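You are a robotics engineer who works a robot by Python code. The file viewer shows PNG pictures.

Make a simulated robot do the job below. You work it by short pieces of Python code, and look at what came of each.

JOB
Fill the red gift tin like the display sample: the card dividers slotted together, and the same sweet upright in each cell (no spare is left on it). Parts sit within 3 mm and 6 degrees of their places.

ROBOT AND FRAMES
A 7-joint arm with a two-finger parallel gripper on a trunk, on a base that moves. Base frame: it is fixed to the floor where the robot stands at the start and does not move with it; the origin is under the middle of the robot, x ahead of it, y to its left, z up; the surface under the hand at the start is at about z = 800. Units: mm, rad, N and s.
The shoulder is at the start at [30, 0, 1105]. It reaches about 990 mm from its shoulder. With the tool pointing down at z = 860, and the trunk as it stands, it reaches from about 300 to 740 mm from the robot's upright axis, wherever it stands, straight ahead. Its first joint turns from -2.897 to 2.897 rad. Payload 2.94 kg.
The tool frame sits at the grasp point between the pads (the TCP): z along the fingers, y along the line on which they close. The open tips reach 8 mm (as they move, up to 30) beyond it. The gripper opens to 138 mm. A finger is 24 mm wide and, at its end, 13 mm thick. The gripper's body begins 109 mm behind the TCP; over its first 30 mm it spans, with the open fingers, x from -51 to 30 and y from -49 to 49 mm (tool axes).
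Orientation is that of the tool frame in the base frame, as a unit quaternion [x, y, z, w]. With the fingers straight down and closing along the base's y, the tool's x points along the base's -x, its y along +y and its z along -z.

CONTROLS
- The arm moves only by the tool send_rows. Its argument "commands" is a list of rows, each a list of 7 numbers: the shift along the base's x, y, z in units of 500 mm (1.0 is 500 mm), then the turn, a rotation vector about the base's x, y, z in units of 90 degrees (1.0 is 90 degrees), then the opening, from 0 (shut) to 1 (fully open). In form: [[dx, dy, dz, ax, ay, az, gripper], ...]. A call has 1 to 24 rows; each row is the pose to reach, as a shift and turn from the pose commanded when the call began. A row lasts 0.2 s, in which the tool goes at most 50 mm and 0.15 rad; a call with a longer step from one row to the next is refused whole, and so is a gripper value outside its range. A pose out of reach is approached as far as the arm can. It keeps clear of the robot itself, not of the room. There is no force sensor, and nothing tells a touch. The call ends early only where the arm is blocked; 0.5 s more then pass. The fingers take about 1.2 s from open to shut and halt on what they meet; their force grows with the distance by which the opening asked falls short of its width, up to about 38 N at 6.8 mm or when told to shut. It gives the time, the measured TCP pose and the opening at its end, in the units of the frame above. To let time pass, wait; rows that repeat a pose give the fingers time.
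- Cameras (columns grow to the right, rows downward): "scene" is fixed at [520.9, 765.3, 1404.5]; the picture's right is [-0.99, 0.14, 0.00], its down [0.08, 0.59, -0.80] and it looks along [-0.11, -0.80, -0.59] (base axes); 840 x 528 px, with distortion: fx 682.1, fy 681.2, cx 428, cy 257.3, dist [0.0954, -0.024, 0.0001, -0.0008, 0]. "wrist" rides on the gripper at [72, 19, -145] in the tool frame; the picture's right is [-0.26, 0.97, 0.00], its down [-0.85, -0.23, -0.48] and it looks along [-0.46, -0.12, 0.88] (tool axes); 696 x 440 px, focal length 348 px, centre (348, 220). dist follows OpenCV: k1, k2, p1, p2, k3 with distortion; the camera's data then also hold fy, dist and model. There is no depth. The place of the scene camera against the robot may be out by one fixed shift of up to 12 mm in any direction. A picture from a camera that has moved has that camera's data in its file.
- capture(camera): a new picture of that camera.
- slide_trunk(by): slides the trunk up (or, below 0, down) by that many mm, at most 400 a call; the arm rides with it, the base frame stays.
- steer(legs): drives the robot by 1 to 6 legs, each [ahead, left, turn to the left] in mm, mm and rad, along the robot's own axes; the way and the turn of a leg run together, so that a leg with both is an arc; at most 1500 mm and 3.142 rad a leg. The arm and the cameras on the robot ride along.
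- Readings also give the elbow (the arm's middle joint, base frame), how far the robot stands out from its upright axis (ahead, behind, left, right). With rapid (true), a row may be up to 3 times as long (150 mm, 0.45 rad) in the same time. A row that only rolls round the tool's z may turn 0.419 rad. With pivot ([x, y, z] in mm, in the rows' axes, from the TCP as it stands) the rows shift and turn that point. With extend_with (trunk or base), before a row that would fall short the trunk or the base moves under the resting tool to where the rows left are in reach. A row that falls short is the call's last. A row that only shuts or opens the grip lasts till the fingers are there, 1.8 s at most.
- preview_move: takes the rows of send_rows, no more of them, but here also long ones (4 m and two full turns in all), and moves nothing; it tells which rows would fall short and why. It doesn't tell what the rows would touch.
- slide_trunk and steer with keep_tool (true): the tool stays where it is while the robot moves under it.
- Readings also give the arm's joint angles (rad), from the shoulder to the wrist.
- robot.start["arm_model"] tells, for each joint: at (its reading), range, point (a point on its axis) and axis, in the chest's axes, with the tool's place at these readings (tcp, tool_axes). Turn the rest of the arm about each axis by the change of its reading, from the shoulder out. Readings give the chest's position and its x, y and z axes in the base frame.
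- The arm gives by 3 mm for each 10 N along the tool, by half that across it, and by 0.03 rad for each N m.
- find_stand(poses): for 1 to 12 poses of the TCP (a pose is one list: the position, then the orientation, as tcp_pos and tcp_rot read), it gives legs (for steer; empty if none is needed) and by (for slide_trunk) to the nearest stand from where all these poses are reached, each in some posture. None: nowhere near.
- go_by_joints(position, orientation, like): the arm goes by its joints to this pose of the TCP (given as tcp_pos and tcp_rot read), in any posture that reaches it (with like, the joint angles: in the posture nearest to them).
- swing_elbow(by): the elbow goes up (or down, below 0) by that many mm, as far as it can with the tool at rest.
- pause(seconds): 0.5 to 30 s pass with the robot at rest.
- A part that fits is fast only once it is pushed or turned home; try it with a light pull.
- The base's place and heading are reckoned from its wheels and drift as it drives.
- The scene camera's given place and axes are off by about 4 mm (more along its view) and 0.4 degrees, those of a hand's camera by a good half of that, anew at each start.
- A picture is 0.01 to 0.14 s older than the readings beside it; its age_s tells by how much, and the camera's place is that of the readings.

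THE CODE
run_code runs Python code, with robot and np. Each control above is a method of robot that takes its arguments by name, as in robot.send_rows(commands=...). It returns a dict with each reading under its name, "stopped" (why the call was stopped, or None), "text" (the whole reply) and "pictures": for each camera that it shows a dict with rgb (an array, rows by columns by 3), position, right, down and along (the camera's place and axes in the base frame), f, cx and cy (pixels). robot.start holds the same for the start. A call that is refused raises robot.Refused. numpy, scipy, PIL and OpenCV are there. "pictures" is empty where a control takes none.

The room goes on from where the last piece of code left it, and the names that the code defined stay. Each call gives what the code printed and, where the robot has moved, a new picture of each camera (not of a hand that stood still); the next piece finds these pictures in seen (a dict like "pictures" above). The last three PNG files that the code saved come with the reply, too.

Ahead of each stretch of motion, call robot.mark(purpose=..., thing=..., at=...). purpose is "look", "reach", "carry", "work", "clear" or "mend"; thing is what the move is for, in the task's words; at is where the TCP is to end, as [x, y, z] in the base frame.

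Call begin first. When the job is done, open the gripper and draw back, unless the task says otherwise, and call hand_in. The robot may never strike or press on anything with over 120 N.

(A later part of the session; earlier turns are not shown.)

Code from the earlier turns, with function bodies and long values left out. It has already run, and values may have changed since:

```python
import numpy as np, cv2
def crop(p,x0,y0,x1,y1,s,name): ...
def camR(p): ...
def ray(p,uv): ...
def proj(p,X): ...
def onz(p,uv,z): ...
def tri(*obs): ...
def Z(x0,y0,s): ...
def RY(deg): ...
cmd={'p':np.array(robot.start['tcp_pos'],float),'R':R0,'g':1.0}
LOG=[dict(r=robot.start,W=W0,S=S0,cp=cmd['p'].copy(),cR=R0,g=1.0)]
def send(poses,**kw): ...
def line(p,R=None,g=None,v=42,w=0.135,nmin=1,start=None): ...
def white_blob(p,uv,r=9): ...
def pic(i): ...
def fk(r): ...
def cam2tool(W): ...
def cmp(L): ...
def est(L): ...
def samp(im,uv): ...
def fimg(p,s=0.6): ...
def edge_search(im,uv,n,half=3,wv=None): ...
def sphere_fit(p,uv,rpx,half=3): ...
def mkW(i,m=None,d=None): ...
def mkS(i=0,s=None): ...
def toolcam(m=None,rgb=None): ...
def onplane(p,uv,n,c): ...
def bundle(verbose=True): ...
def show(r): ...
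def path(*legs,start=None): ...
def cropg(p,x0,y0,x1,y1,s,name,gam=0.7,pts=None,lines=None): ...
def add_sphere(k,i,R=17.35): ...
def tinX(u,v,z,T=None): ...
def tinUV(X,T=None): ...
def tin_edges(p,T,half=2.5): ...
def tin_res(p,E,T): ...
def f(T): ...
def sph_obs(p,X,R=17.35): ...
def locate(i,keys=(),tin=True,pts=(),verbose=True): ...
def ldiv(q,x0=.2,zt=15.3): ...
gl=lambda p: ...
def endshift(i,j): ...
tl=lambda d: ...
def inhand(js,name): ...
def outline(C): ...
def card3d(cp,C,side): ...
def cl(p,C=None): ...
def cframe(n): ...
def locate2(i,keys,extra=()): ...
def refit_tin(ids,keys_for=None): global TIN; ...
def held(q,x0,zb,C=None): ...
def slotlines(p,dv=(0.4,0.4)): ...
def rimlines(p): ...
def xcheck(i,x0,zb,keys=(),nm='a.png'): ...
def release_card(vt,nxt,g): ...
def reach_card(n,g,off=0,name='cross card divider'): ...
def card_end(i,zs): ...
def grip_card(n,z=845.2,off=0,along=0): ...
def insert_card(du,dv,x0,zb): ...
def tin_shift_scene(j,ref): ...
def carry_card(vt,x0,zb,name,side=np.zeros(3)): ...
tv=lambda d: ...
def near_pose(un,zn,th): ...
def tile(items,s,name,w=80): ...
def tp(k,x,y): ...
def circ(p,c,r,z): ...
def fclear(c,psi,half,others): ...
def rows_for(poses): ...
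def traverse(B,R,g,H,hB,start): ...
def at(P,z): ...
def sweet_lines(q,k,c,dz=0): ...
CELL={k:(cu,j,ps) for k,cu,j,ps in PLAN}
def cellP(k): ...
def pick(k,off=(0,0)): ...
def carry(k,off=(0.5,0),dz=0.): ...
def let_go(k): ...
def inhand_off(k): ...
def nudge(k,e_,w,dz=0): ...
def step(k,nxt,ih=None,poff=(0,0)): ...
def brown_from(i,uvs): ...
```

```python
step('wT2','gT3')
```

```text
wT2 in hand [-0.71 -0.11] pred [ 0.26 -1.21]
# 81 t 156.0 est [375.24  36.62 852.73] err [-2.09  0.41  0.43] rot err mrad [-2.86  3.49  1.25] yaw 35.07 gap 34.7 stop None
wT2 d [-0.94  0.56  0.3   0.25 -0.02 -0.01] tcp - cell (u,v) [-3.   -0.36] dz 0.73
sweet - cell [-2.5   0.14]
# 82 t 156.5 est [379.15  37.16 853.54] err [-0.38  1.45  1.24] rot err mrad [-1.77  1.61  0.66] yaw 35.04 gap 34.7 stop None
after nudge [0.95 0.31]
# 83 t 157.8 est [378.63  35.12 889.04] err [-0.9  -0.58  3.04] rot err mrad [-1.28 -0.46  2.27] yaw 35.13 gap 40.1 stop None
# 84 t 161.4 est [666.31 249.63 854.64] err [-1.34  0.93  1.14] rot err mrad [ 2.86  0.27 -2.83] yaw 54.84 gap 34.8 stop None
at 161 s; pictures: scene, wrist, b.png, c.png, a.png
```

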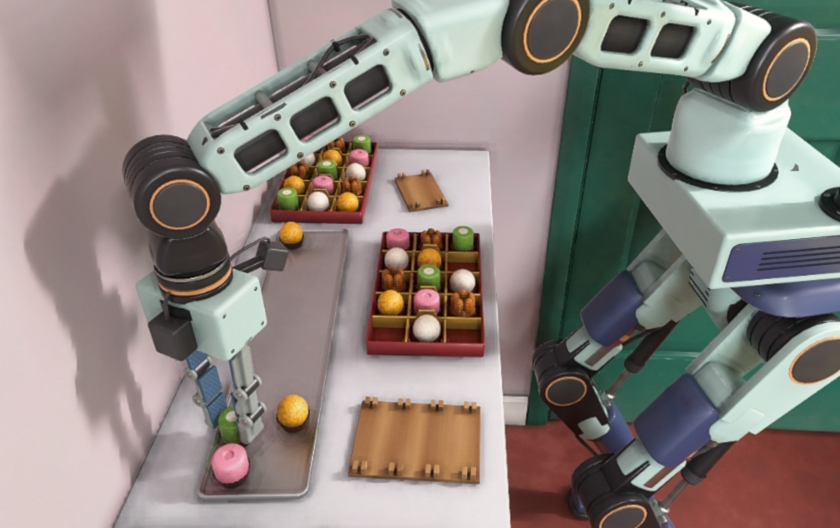

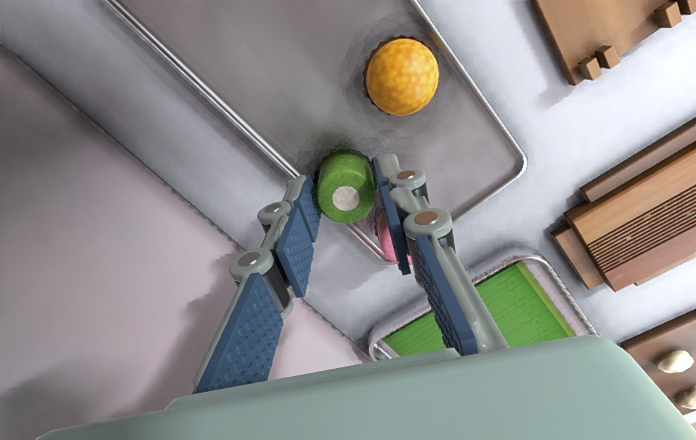

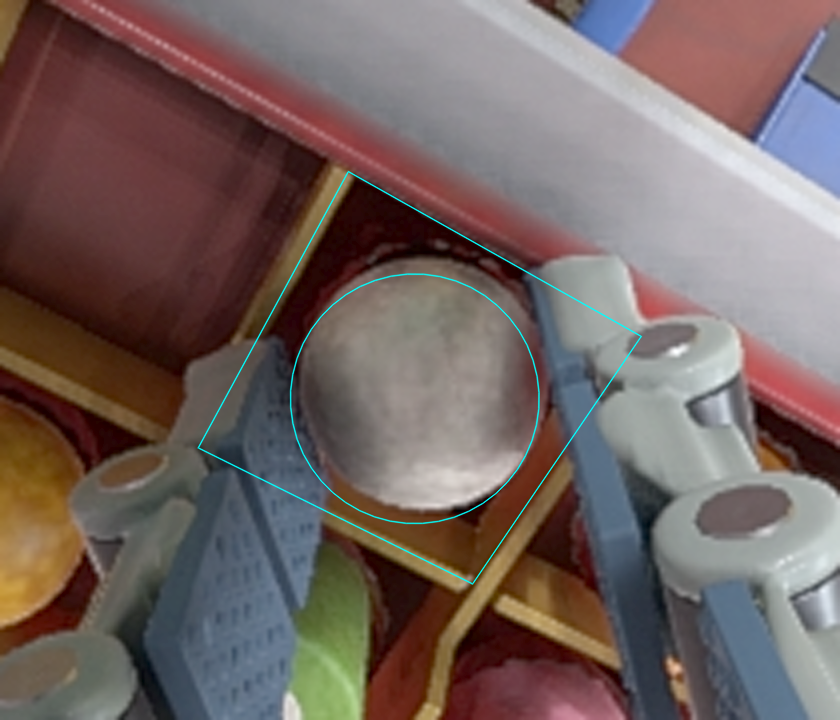

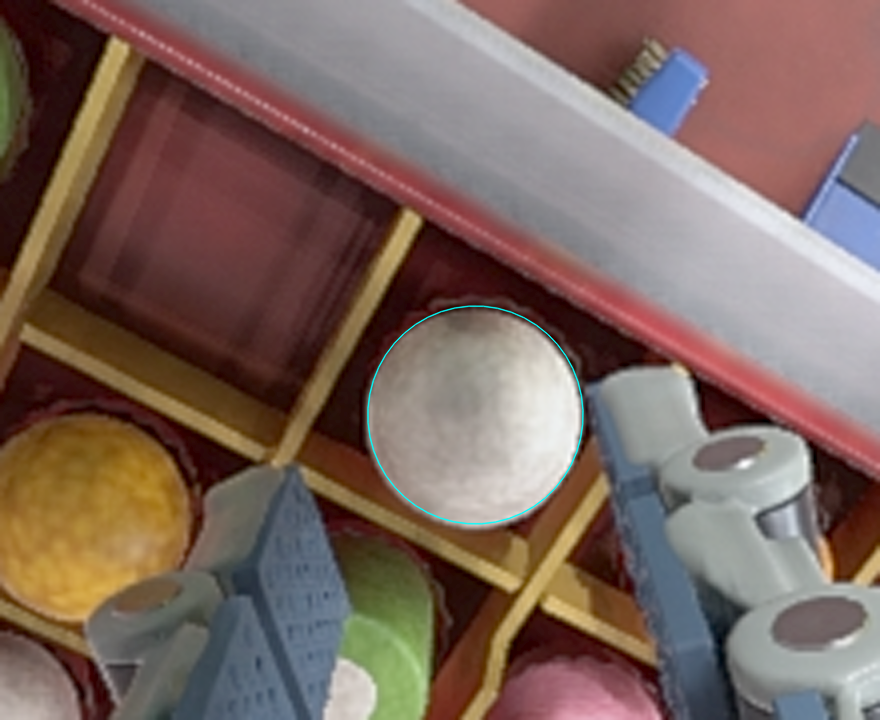

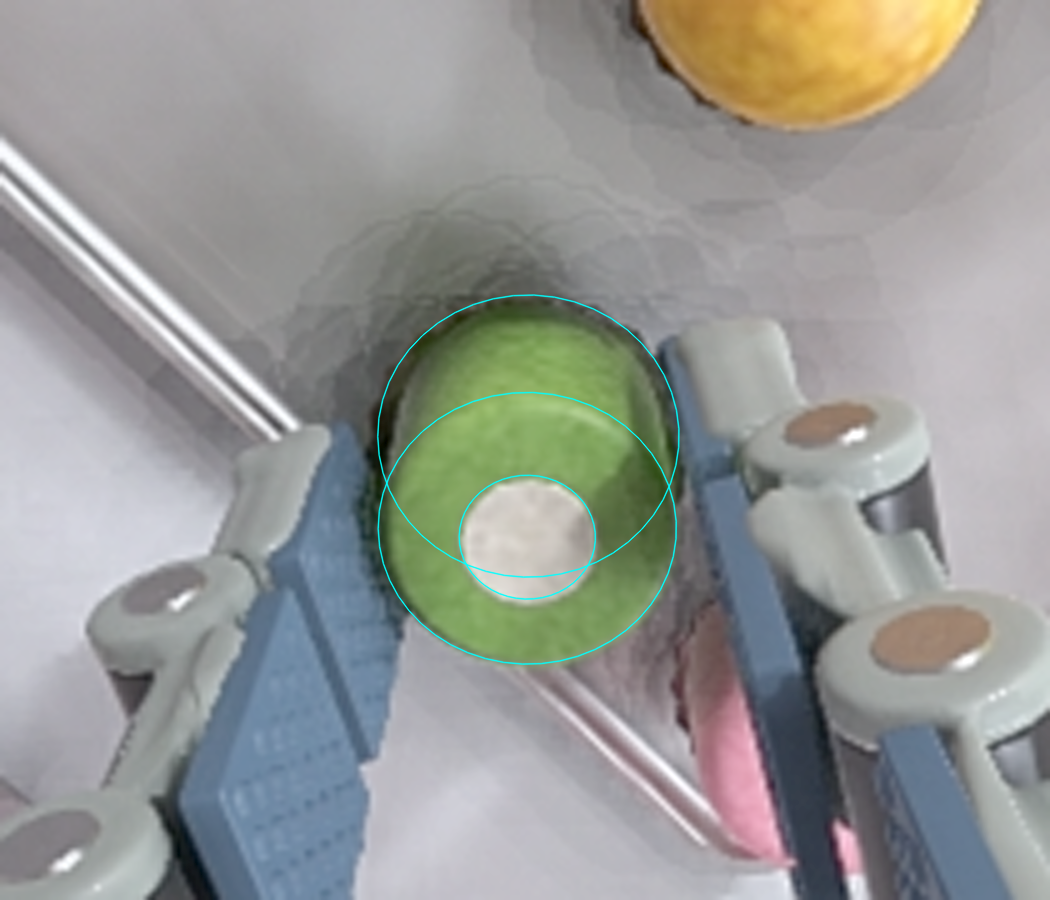

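```python
step('gT3','pT3')
```

```text
gT3 in hand [-0.38 -0.19] pred [-0.01 -1.63]
# 85 t 164.1 est [489.13 114.16 855.08] err [-0.35 -1.13  1.58] rot err mrad [0.96 0.63 3.48] yaw 35.2 gap 34.8 stop None
gT3 d [-1.38  0.6  -0.16  0.23  0.03 -0.36] tcp - cell (u,v) [-1.23 -1.38] dz 1.43
sweet - cell [-0.96 -1.11]
# 86 t 165.4 est [490.52 114.43 886.54] err [ 1.04 -0.86  0.54] rot err mrad [1.6  0.05 3.6 ] yaw 35.21 gap 40.0 stop None
# 87 t 168.5 est [665.88 296.59 853.5 ] err [-0.42  0.22  0.  ] rot err mrad [1.14 1.42 3.06] yaw 35.18 gap 35.7 stop None
at 169 s; pictures: scene, wrist, b.png, c.png, a.png
```

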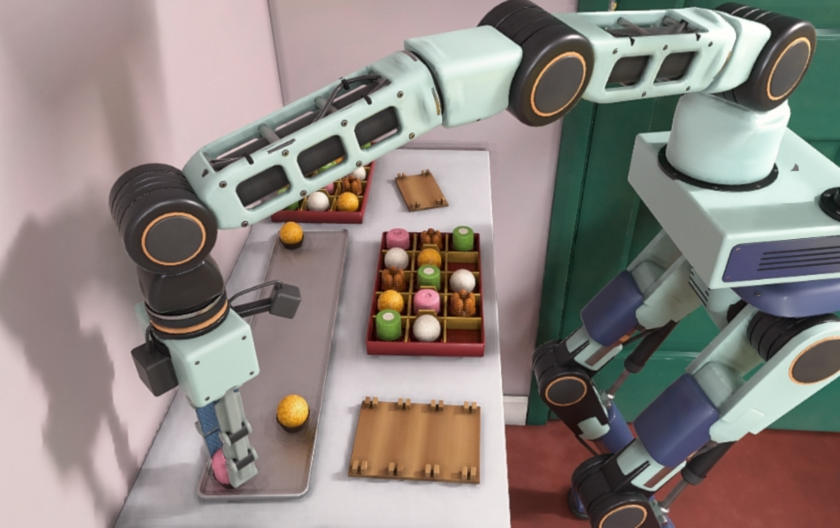

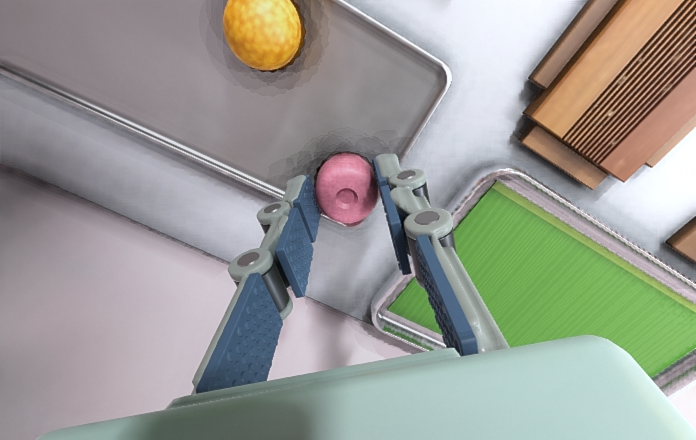

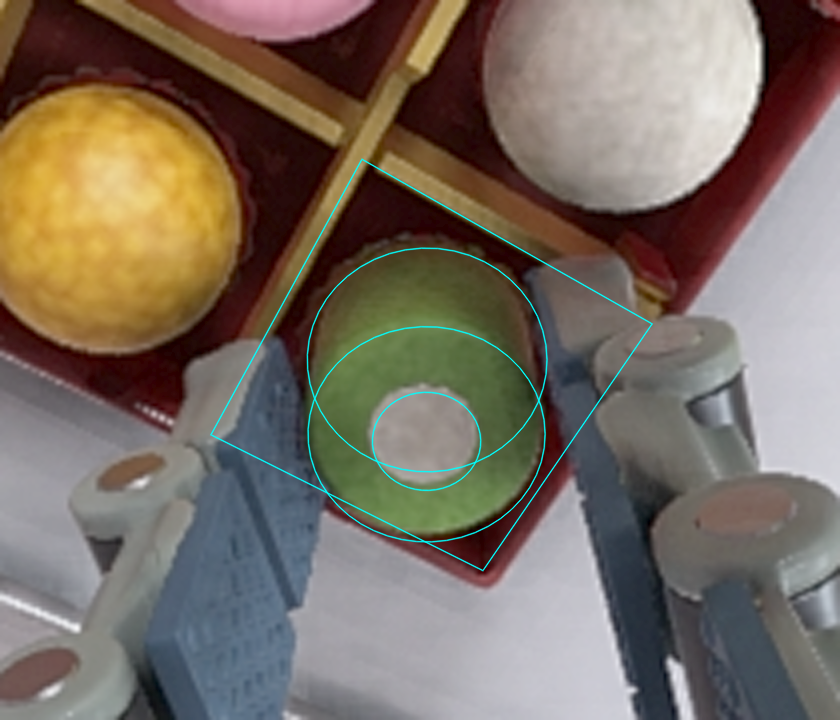

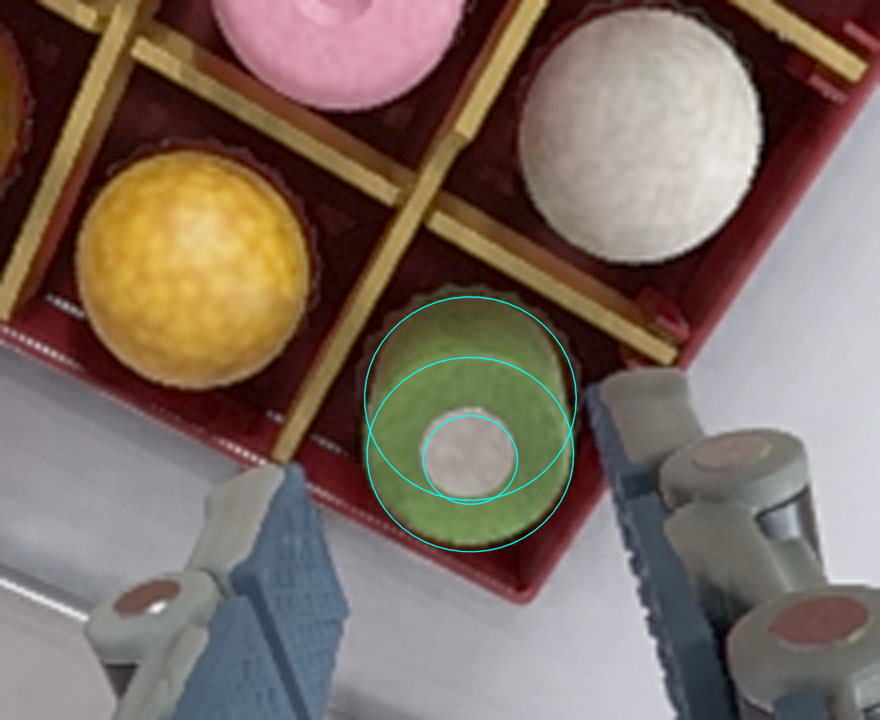

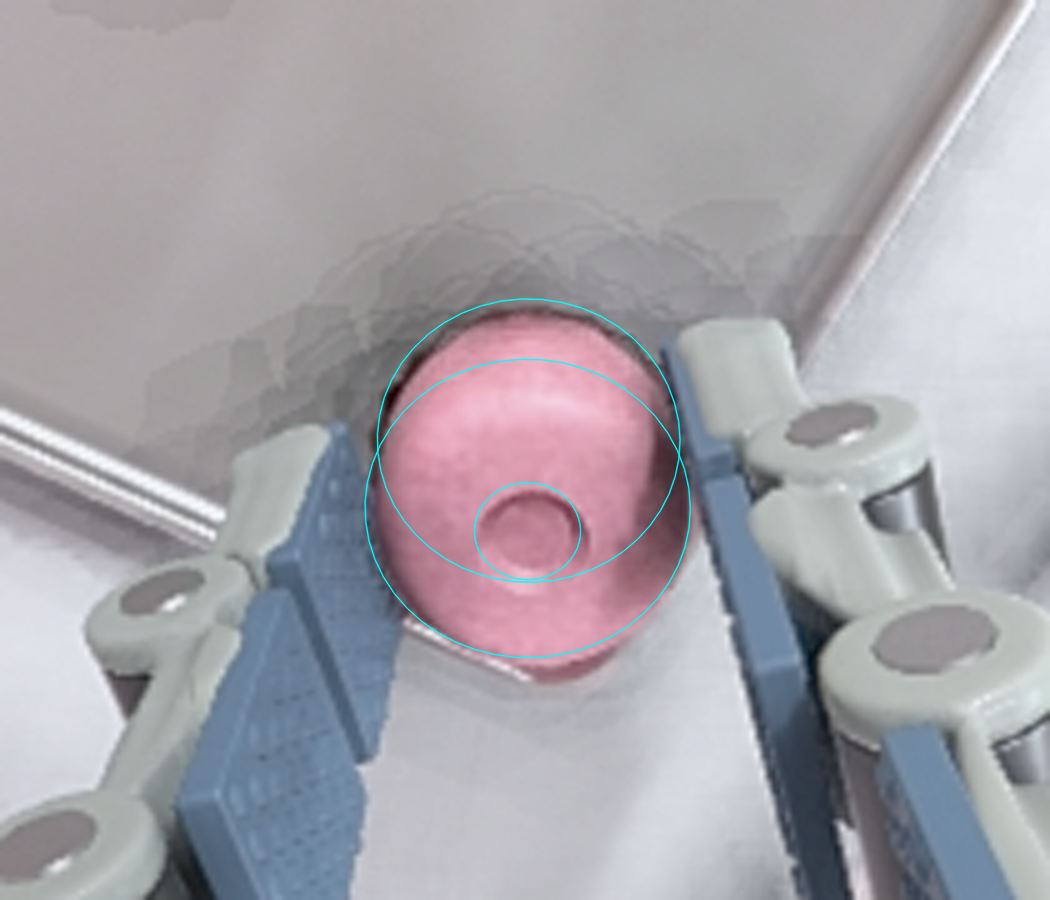

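```python
step('pT3','oT4',ih=[-1.0,0,0])
```

```text
# 88 t 172.5 est [369.14 -11.92 853.08] err [ 0.29 -0.27 -0.42] rot err mrad [1.84 1.98 2.53] yaw 35.14 gap 35.7 stop None
pT3 d [-1.2  -0.19  0.72  0.36  0.04 -0.16] tcp - cell (u,v) [-0.87 -1.6 ] dz 0.3
sweet - cell [-0.16 -0.9 ]
# 89 t 173.8 est [366.78 -12.36 887.66] err [-2.07 -0.72  1.66] rot err mrad [1.6  1.96 3.59] yaw 35.21 gap 40.5 stop None
# 90 t 177.2 est [606.05 236.62 852.37] err [-0.14  1.32  0.07] rot err mrad [-2.95  1.03  2.36] yaw 35.14 gap 33.9 stop None
at 177 s; pictures: scene, wrist, b.png, c.png, a.png
```

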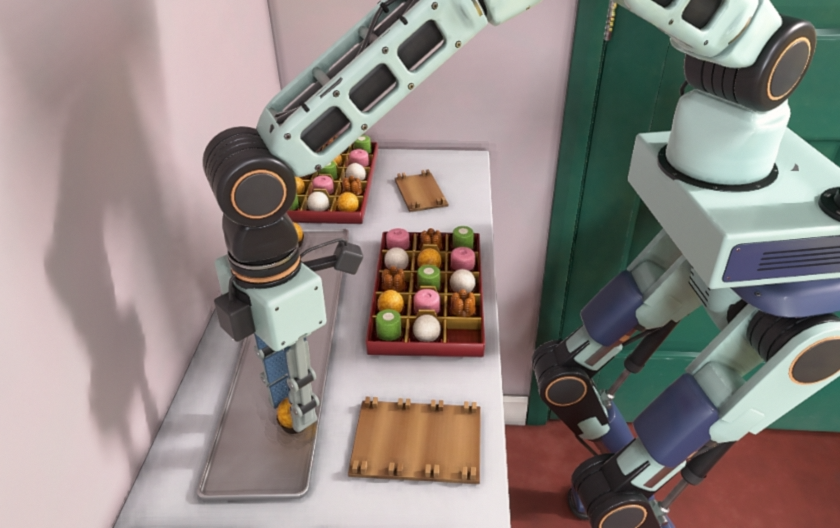

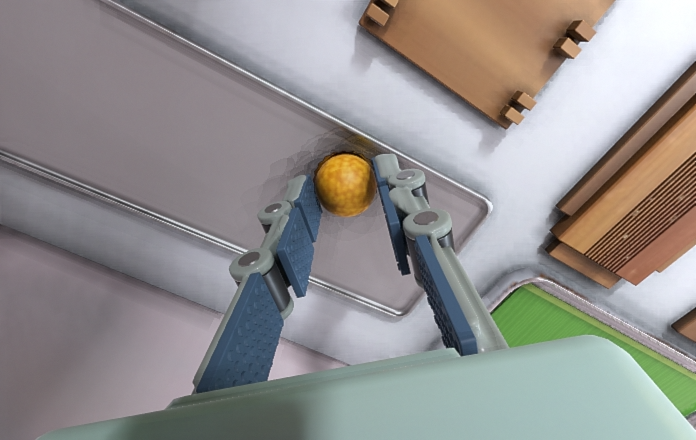

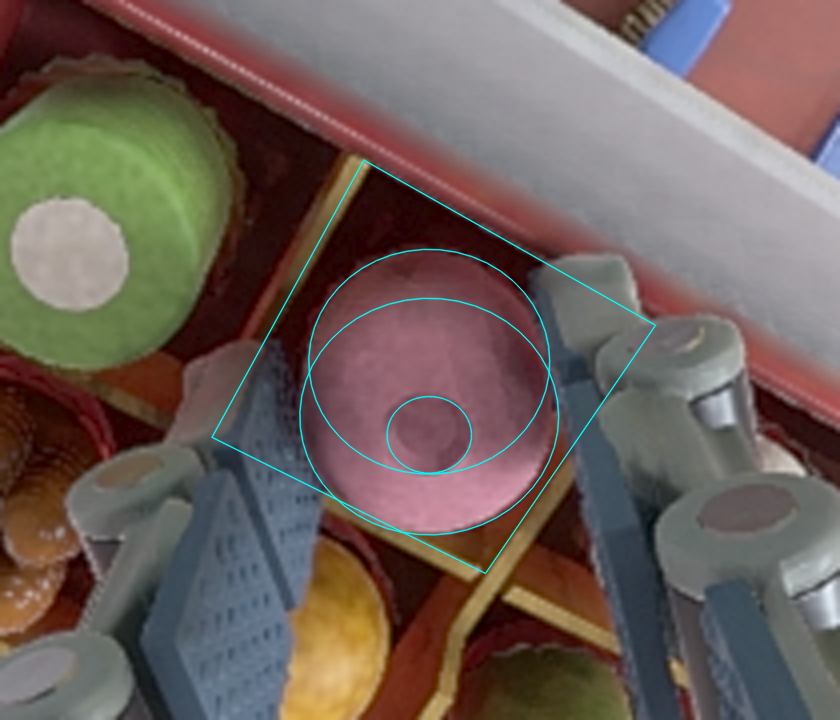

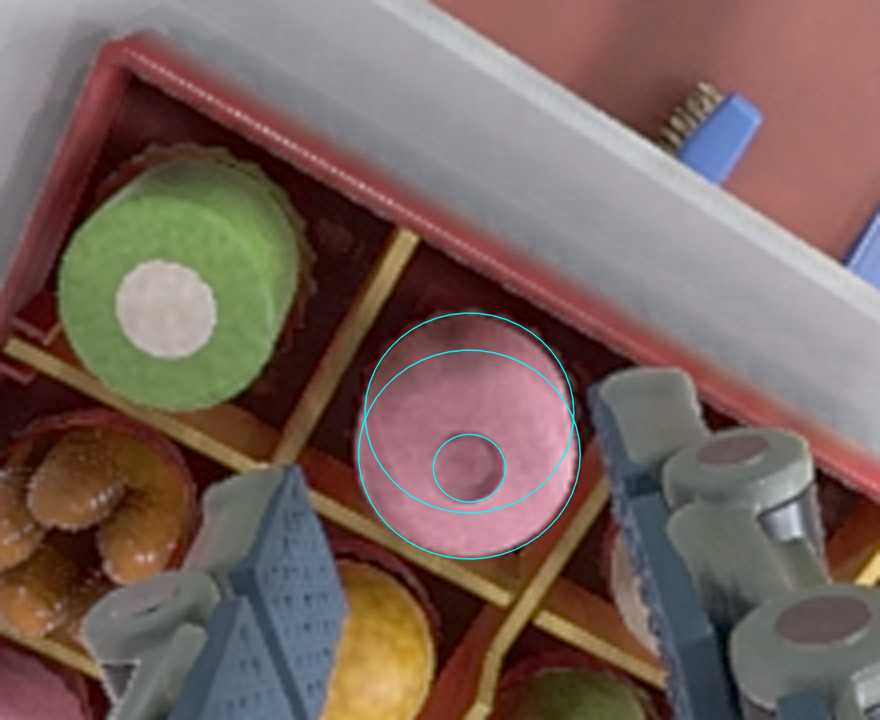

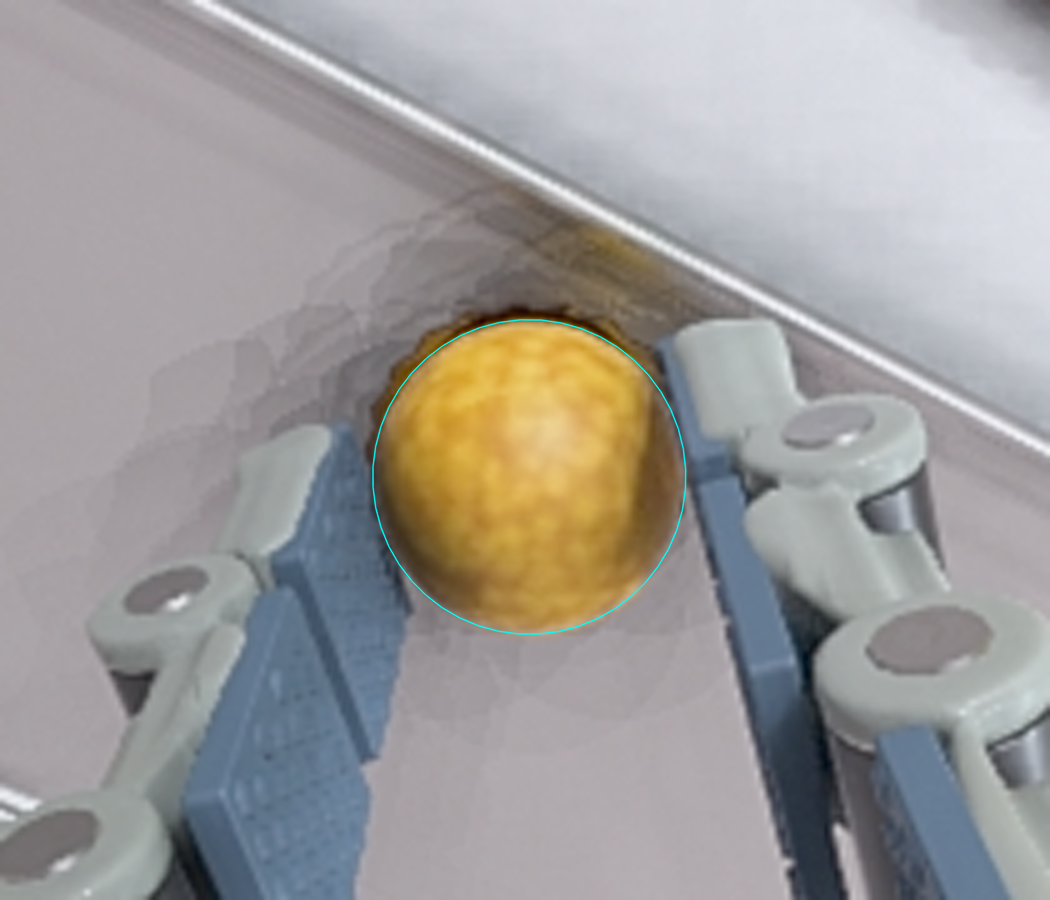

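```python
step('oT4',None)
print(cmd)
```

```text
oT4 in hand [0.03 0.04] pred [ 0.65 -1.16]
# 91 t 180.3 est [393.93 132.21 853.04] err [-0.51  0.19  0.74] rot err mrad [-2.23  2.    2.15] yaw 35.12 gap 33.9 stop None
oT4 d [-0.6   0.47 -0.56  0.08  0.17  0.12] tcp - cell (u,v) [-0.52  0.19] dz 0.18
sweet - cell [-0.54  0.17]
# 92 t 181.6 est [393.6  132.07 886.55] err [-0.84  0.05  0.55] rot err mrad [-2.45  0.58  3.63] yaw 35.21 gap 39.6 stop None
{'p': array([394.43, 132.02, 886.  ]), 'R': Rotation.from_matrix(array([[-0.82, -0.57,  0.  ],
                            [-0.57,  0.82,  0.  ],
                            [-0.  ,  0.  , -1.  ]])), 'g': 0.2898550724637681}
at 182 s; pictures: scene, wrist, b.png, c.png
```

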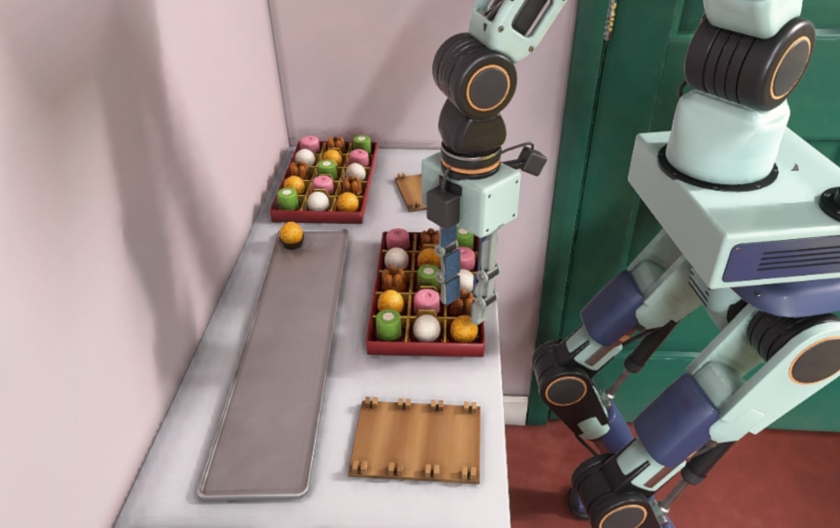

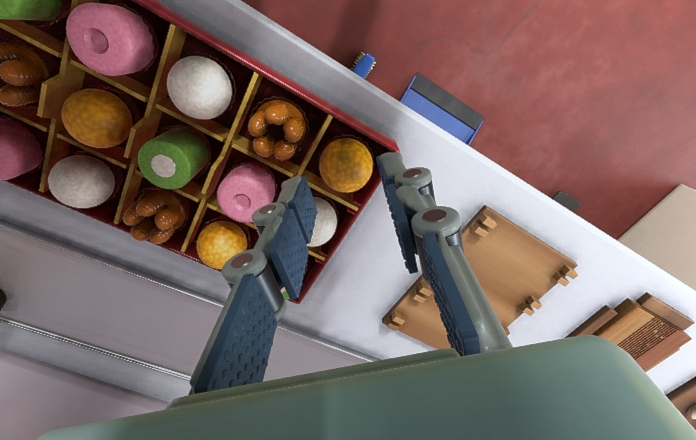

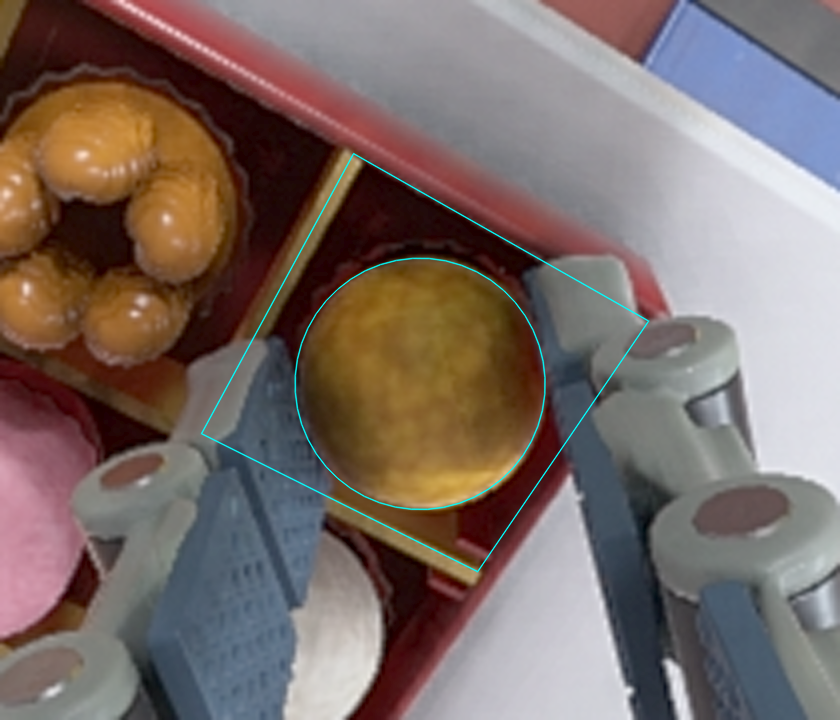

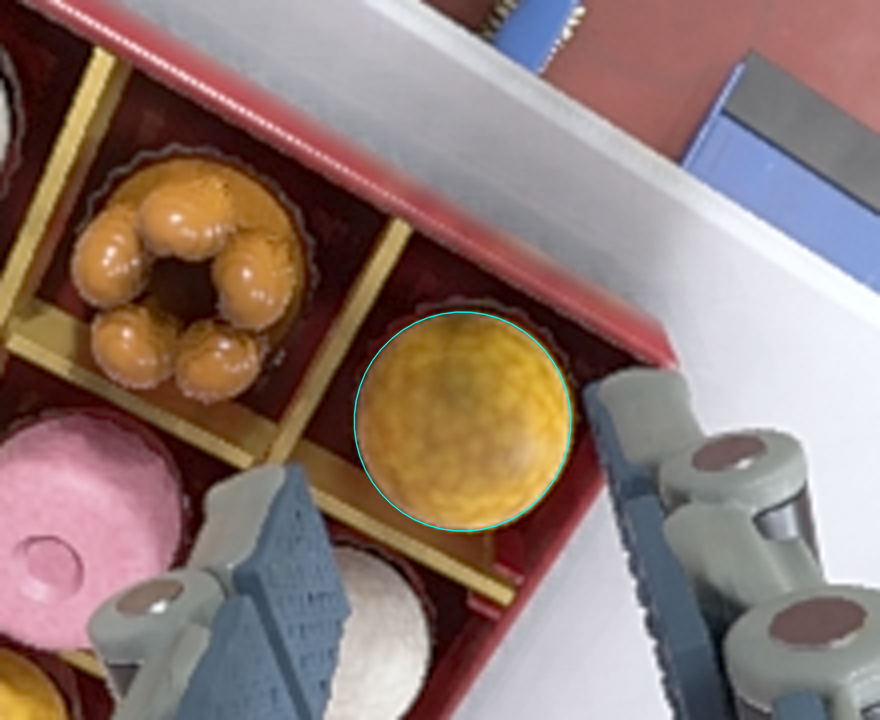

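```python
P=np.array([400.,85.,1020.])
robot.mark(purpose="clear", thing="red gift tin", at=P.tolist())
p0=cmd['p'].copy(); R0=cmd['R']; g0=cmd['g']
poses=[]
for s,h,gg in [(0.0,0.12,0.0),(0.12,0.35,0.2),(0.4,0.62,0.45),(0.75,0.85,0.7),(0.95,0.97,0.9),(1,1,1)]:
    p=p0.copy(); p[:2]+= (P[:2]-p0[:2])*s; p[2]+=(P[2]-p0[2])*h
    poses.append((p,R0,g0+(1-g0)*gg))
r=send(poses)
```

```text
# 93 t 183.1 est [ 399.18   84.82 1019.19] err [-0.82 -0.18 -0.81] rot err mrad [-2.96 -0.01  3.76] yaw 0.22 gap 137.5 stop None
at 183 s; pictures: scene, wrist
```

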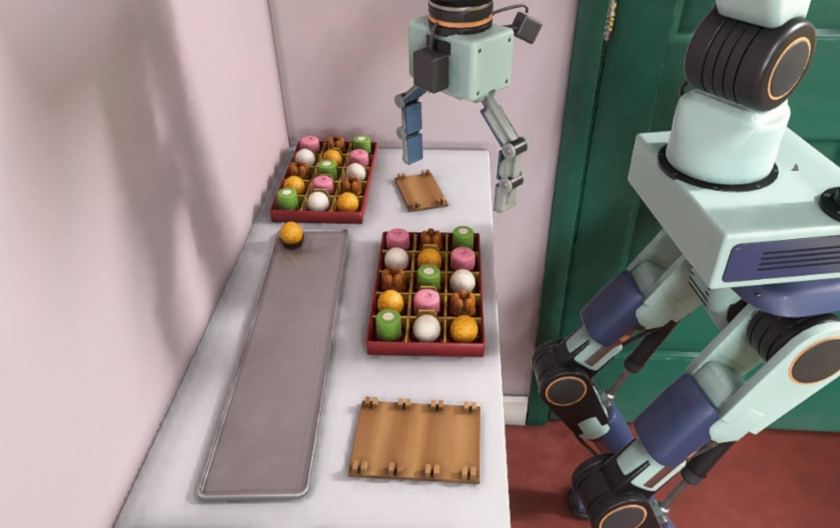

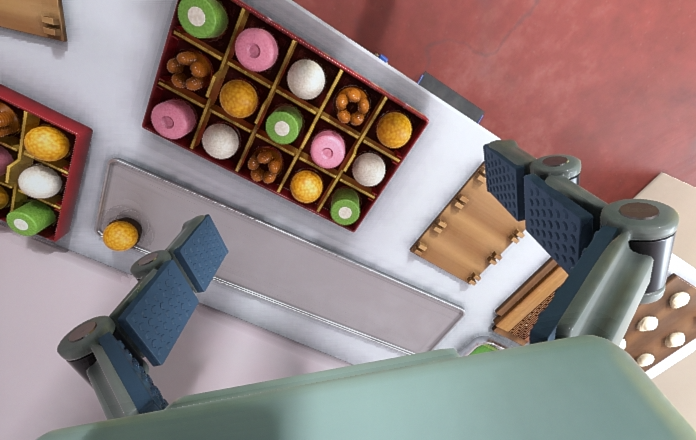

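```python
from scipy.spatial.transform import Rotation as Rot
R0=Rot.from_matrix(np.diag([-1.,1,-1]))
from PIL import Image
i=len(LOG)-1
try:
    d=locate(i,[],verbose=False); print('d',d)
except Exception as e:
    print('locate failed',e); d=None
print(CELL)
try:
    q=mkW(i,d=d) if d is not None else mkW(i)
except Exception as e:
    print('mkW',e); q=mkW(i)
L=[]
for k in CELL:
    try: L+=sweet_lines(q,k,cellP(k))
    except Exception as e: print(k,e)
cropg(q,130,0,440,245,4,'a.png',lines=L)
cropg(q,130,0,440,245,4,'b.png')
s=seen['scene']['rgb']
A=Image.fromarray(s[128:230,262:388]).resize((756,612),Image.LANCZOS)
B=Image.fromarray(s[218:362,358:494]).resize((578,612),Image.LANCZOS)
C=Image.new('RGB',(756+578,612)); C.paste(A,(0,0)); C.paste(B,(756,0)); C.save('c.png')
```

```text
d {'rgb': array([[[163, 122,  80],
        [164, 123,  82],
        [162, 123,  82],
        ...,
        [181, 107, 101],
        [180, 105, 100],
        [181, 107, 101]],

       [[162, 122,  80],
        [162, 122,  81],
        [161, 122,  82],
        ...,
        [184, 110, 103],
        [182, 107, 102],
        [183, 108, 103]],

       [[160, 120,  79],
        [160, 121,  80],
        [160, 122,  81],
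        ...,
        [184, 109, 103],
        [184, 109, 104],
        [184, 109, 103]],

       ...,

       [[177, 165, 173],
        [176, 163, 172],
        [178, 166, 175],
        ...,
        [163, 175, 153],
        [165, 178, 155],
        [169, 182, 158]],

       [[177, 165, 173],
        [176, 164, 172],
        [177, 165, 173],
        ...,
        [162, 174, 152],
        [164, 176, 154],
        [167, 179, 157]],

       [[177, 164, 173],
        [176, 164, 172],
        [175, 163, 171],
        ...,
        [163, 176, 154],
        [161, 174, 152],
        [163, 175, 154]]], shape=(440, 696, 3), dtype=uint8), 'position': array([ 327.9 ,   61.38, 1167.98]), 'right': array([-0.34,  0.94, -0.  ]), 'down': array([0.83, 0.3 , 0.48]), 'along': array([ 0.45,  0.16, -0.88]), 'f': 347.8, 'cx': 348.0, 'cy': 220.0, 'tp': array([ 398.91,   85.37, 1020.3 ]), 'tR': Rotation.from_matrix(array([[-0.82, -0.58, -0.  ],
                            [-0.58,  0.82, -0.  ],
                            [ 0.  , -0.  , -1.  ]]))}
{'wT3': (0, 4, 60), 'pT1': (0, 3, 60), 'gT2': (0, 2, 60), 'oT2': (0, 1, 60), 'bT1': (0, 0, 64.1), 'bT2': (1, 2, 28.1), 'pT2': (1, 0, 35), 'bT3': (-1, 3, 28.1), 'oT3': (1, 3, 35), 'wT1': (1, 1, 35), 'gT1': (-1, 0, 35), 'wT2': (-1, 2, 35), 'gT3': (1, 4, 35), 'pT3': (-1, 1, 35), 'oT4': (-1, 4, 35)}
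mkW slice(None, 3, None)
at 183 s; pictures: a.png, b.png, c.png
```

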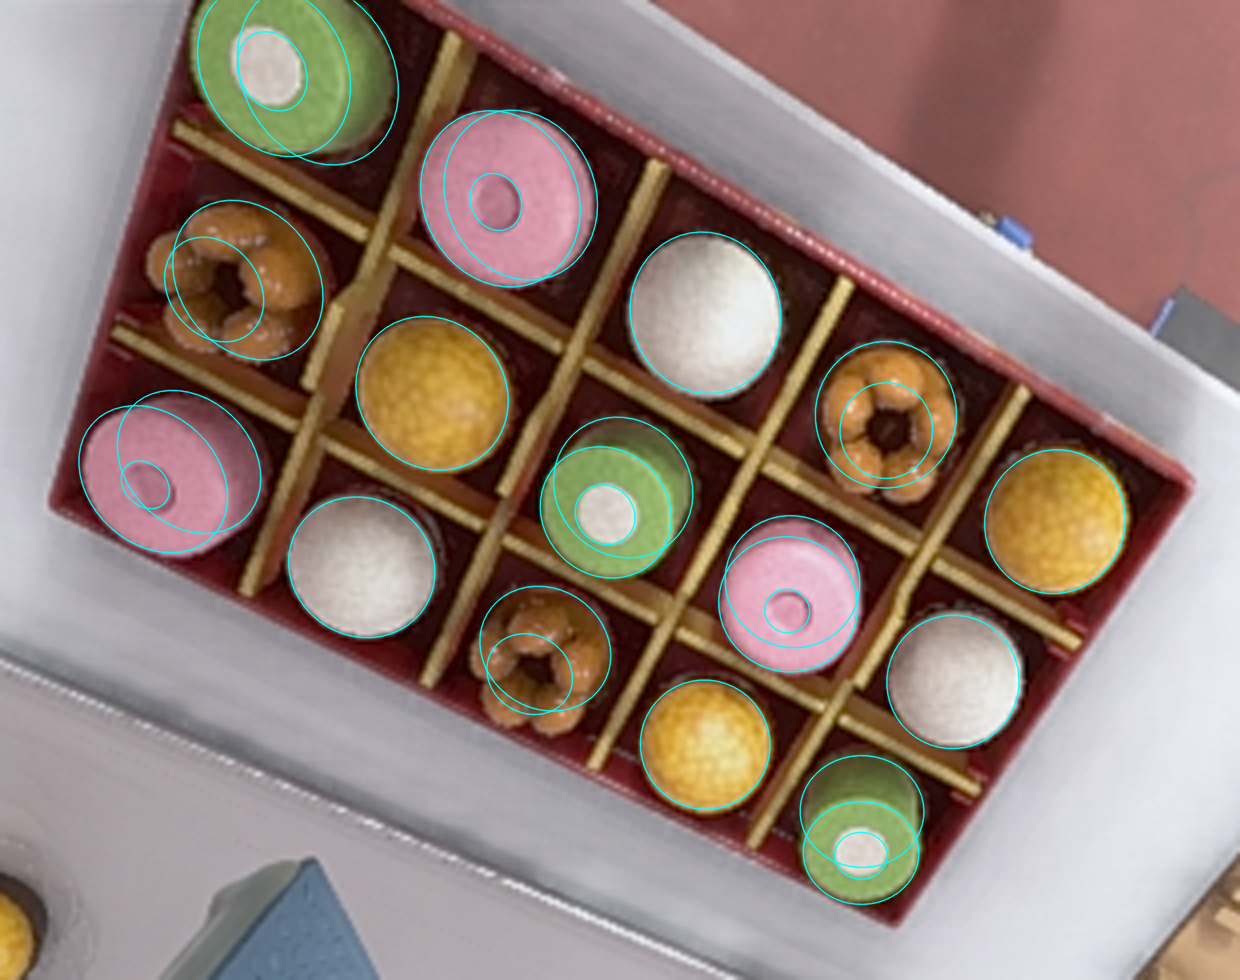

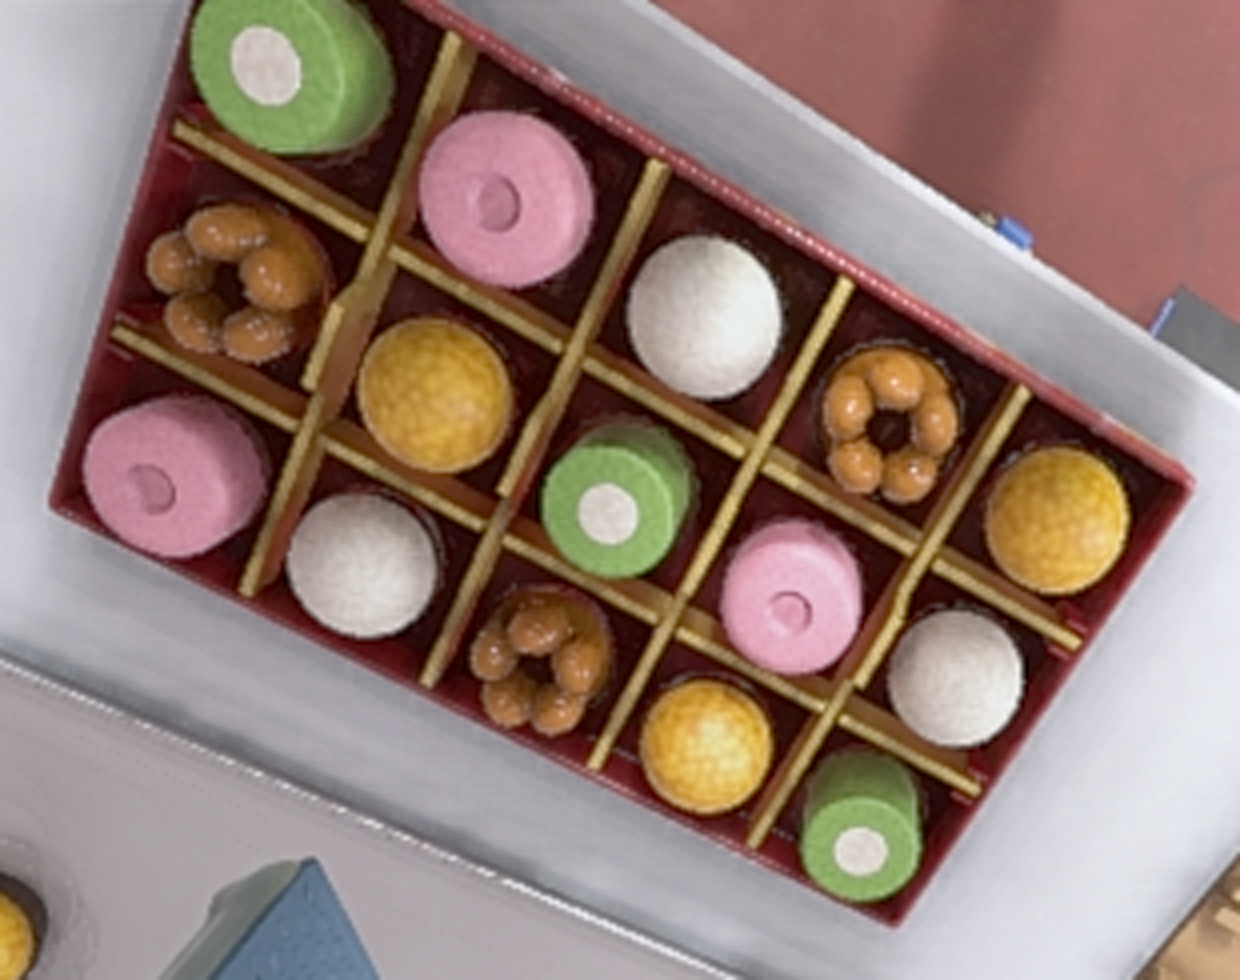

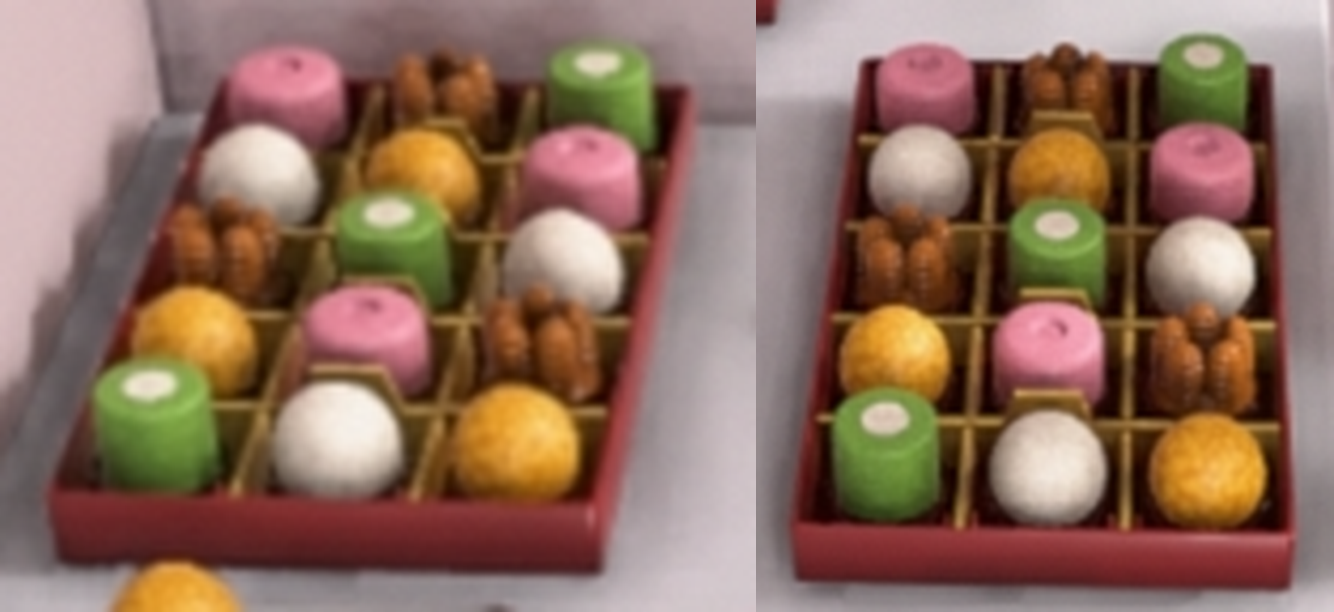

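Request:
hand_in()

```text
Handed in.
```

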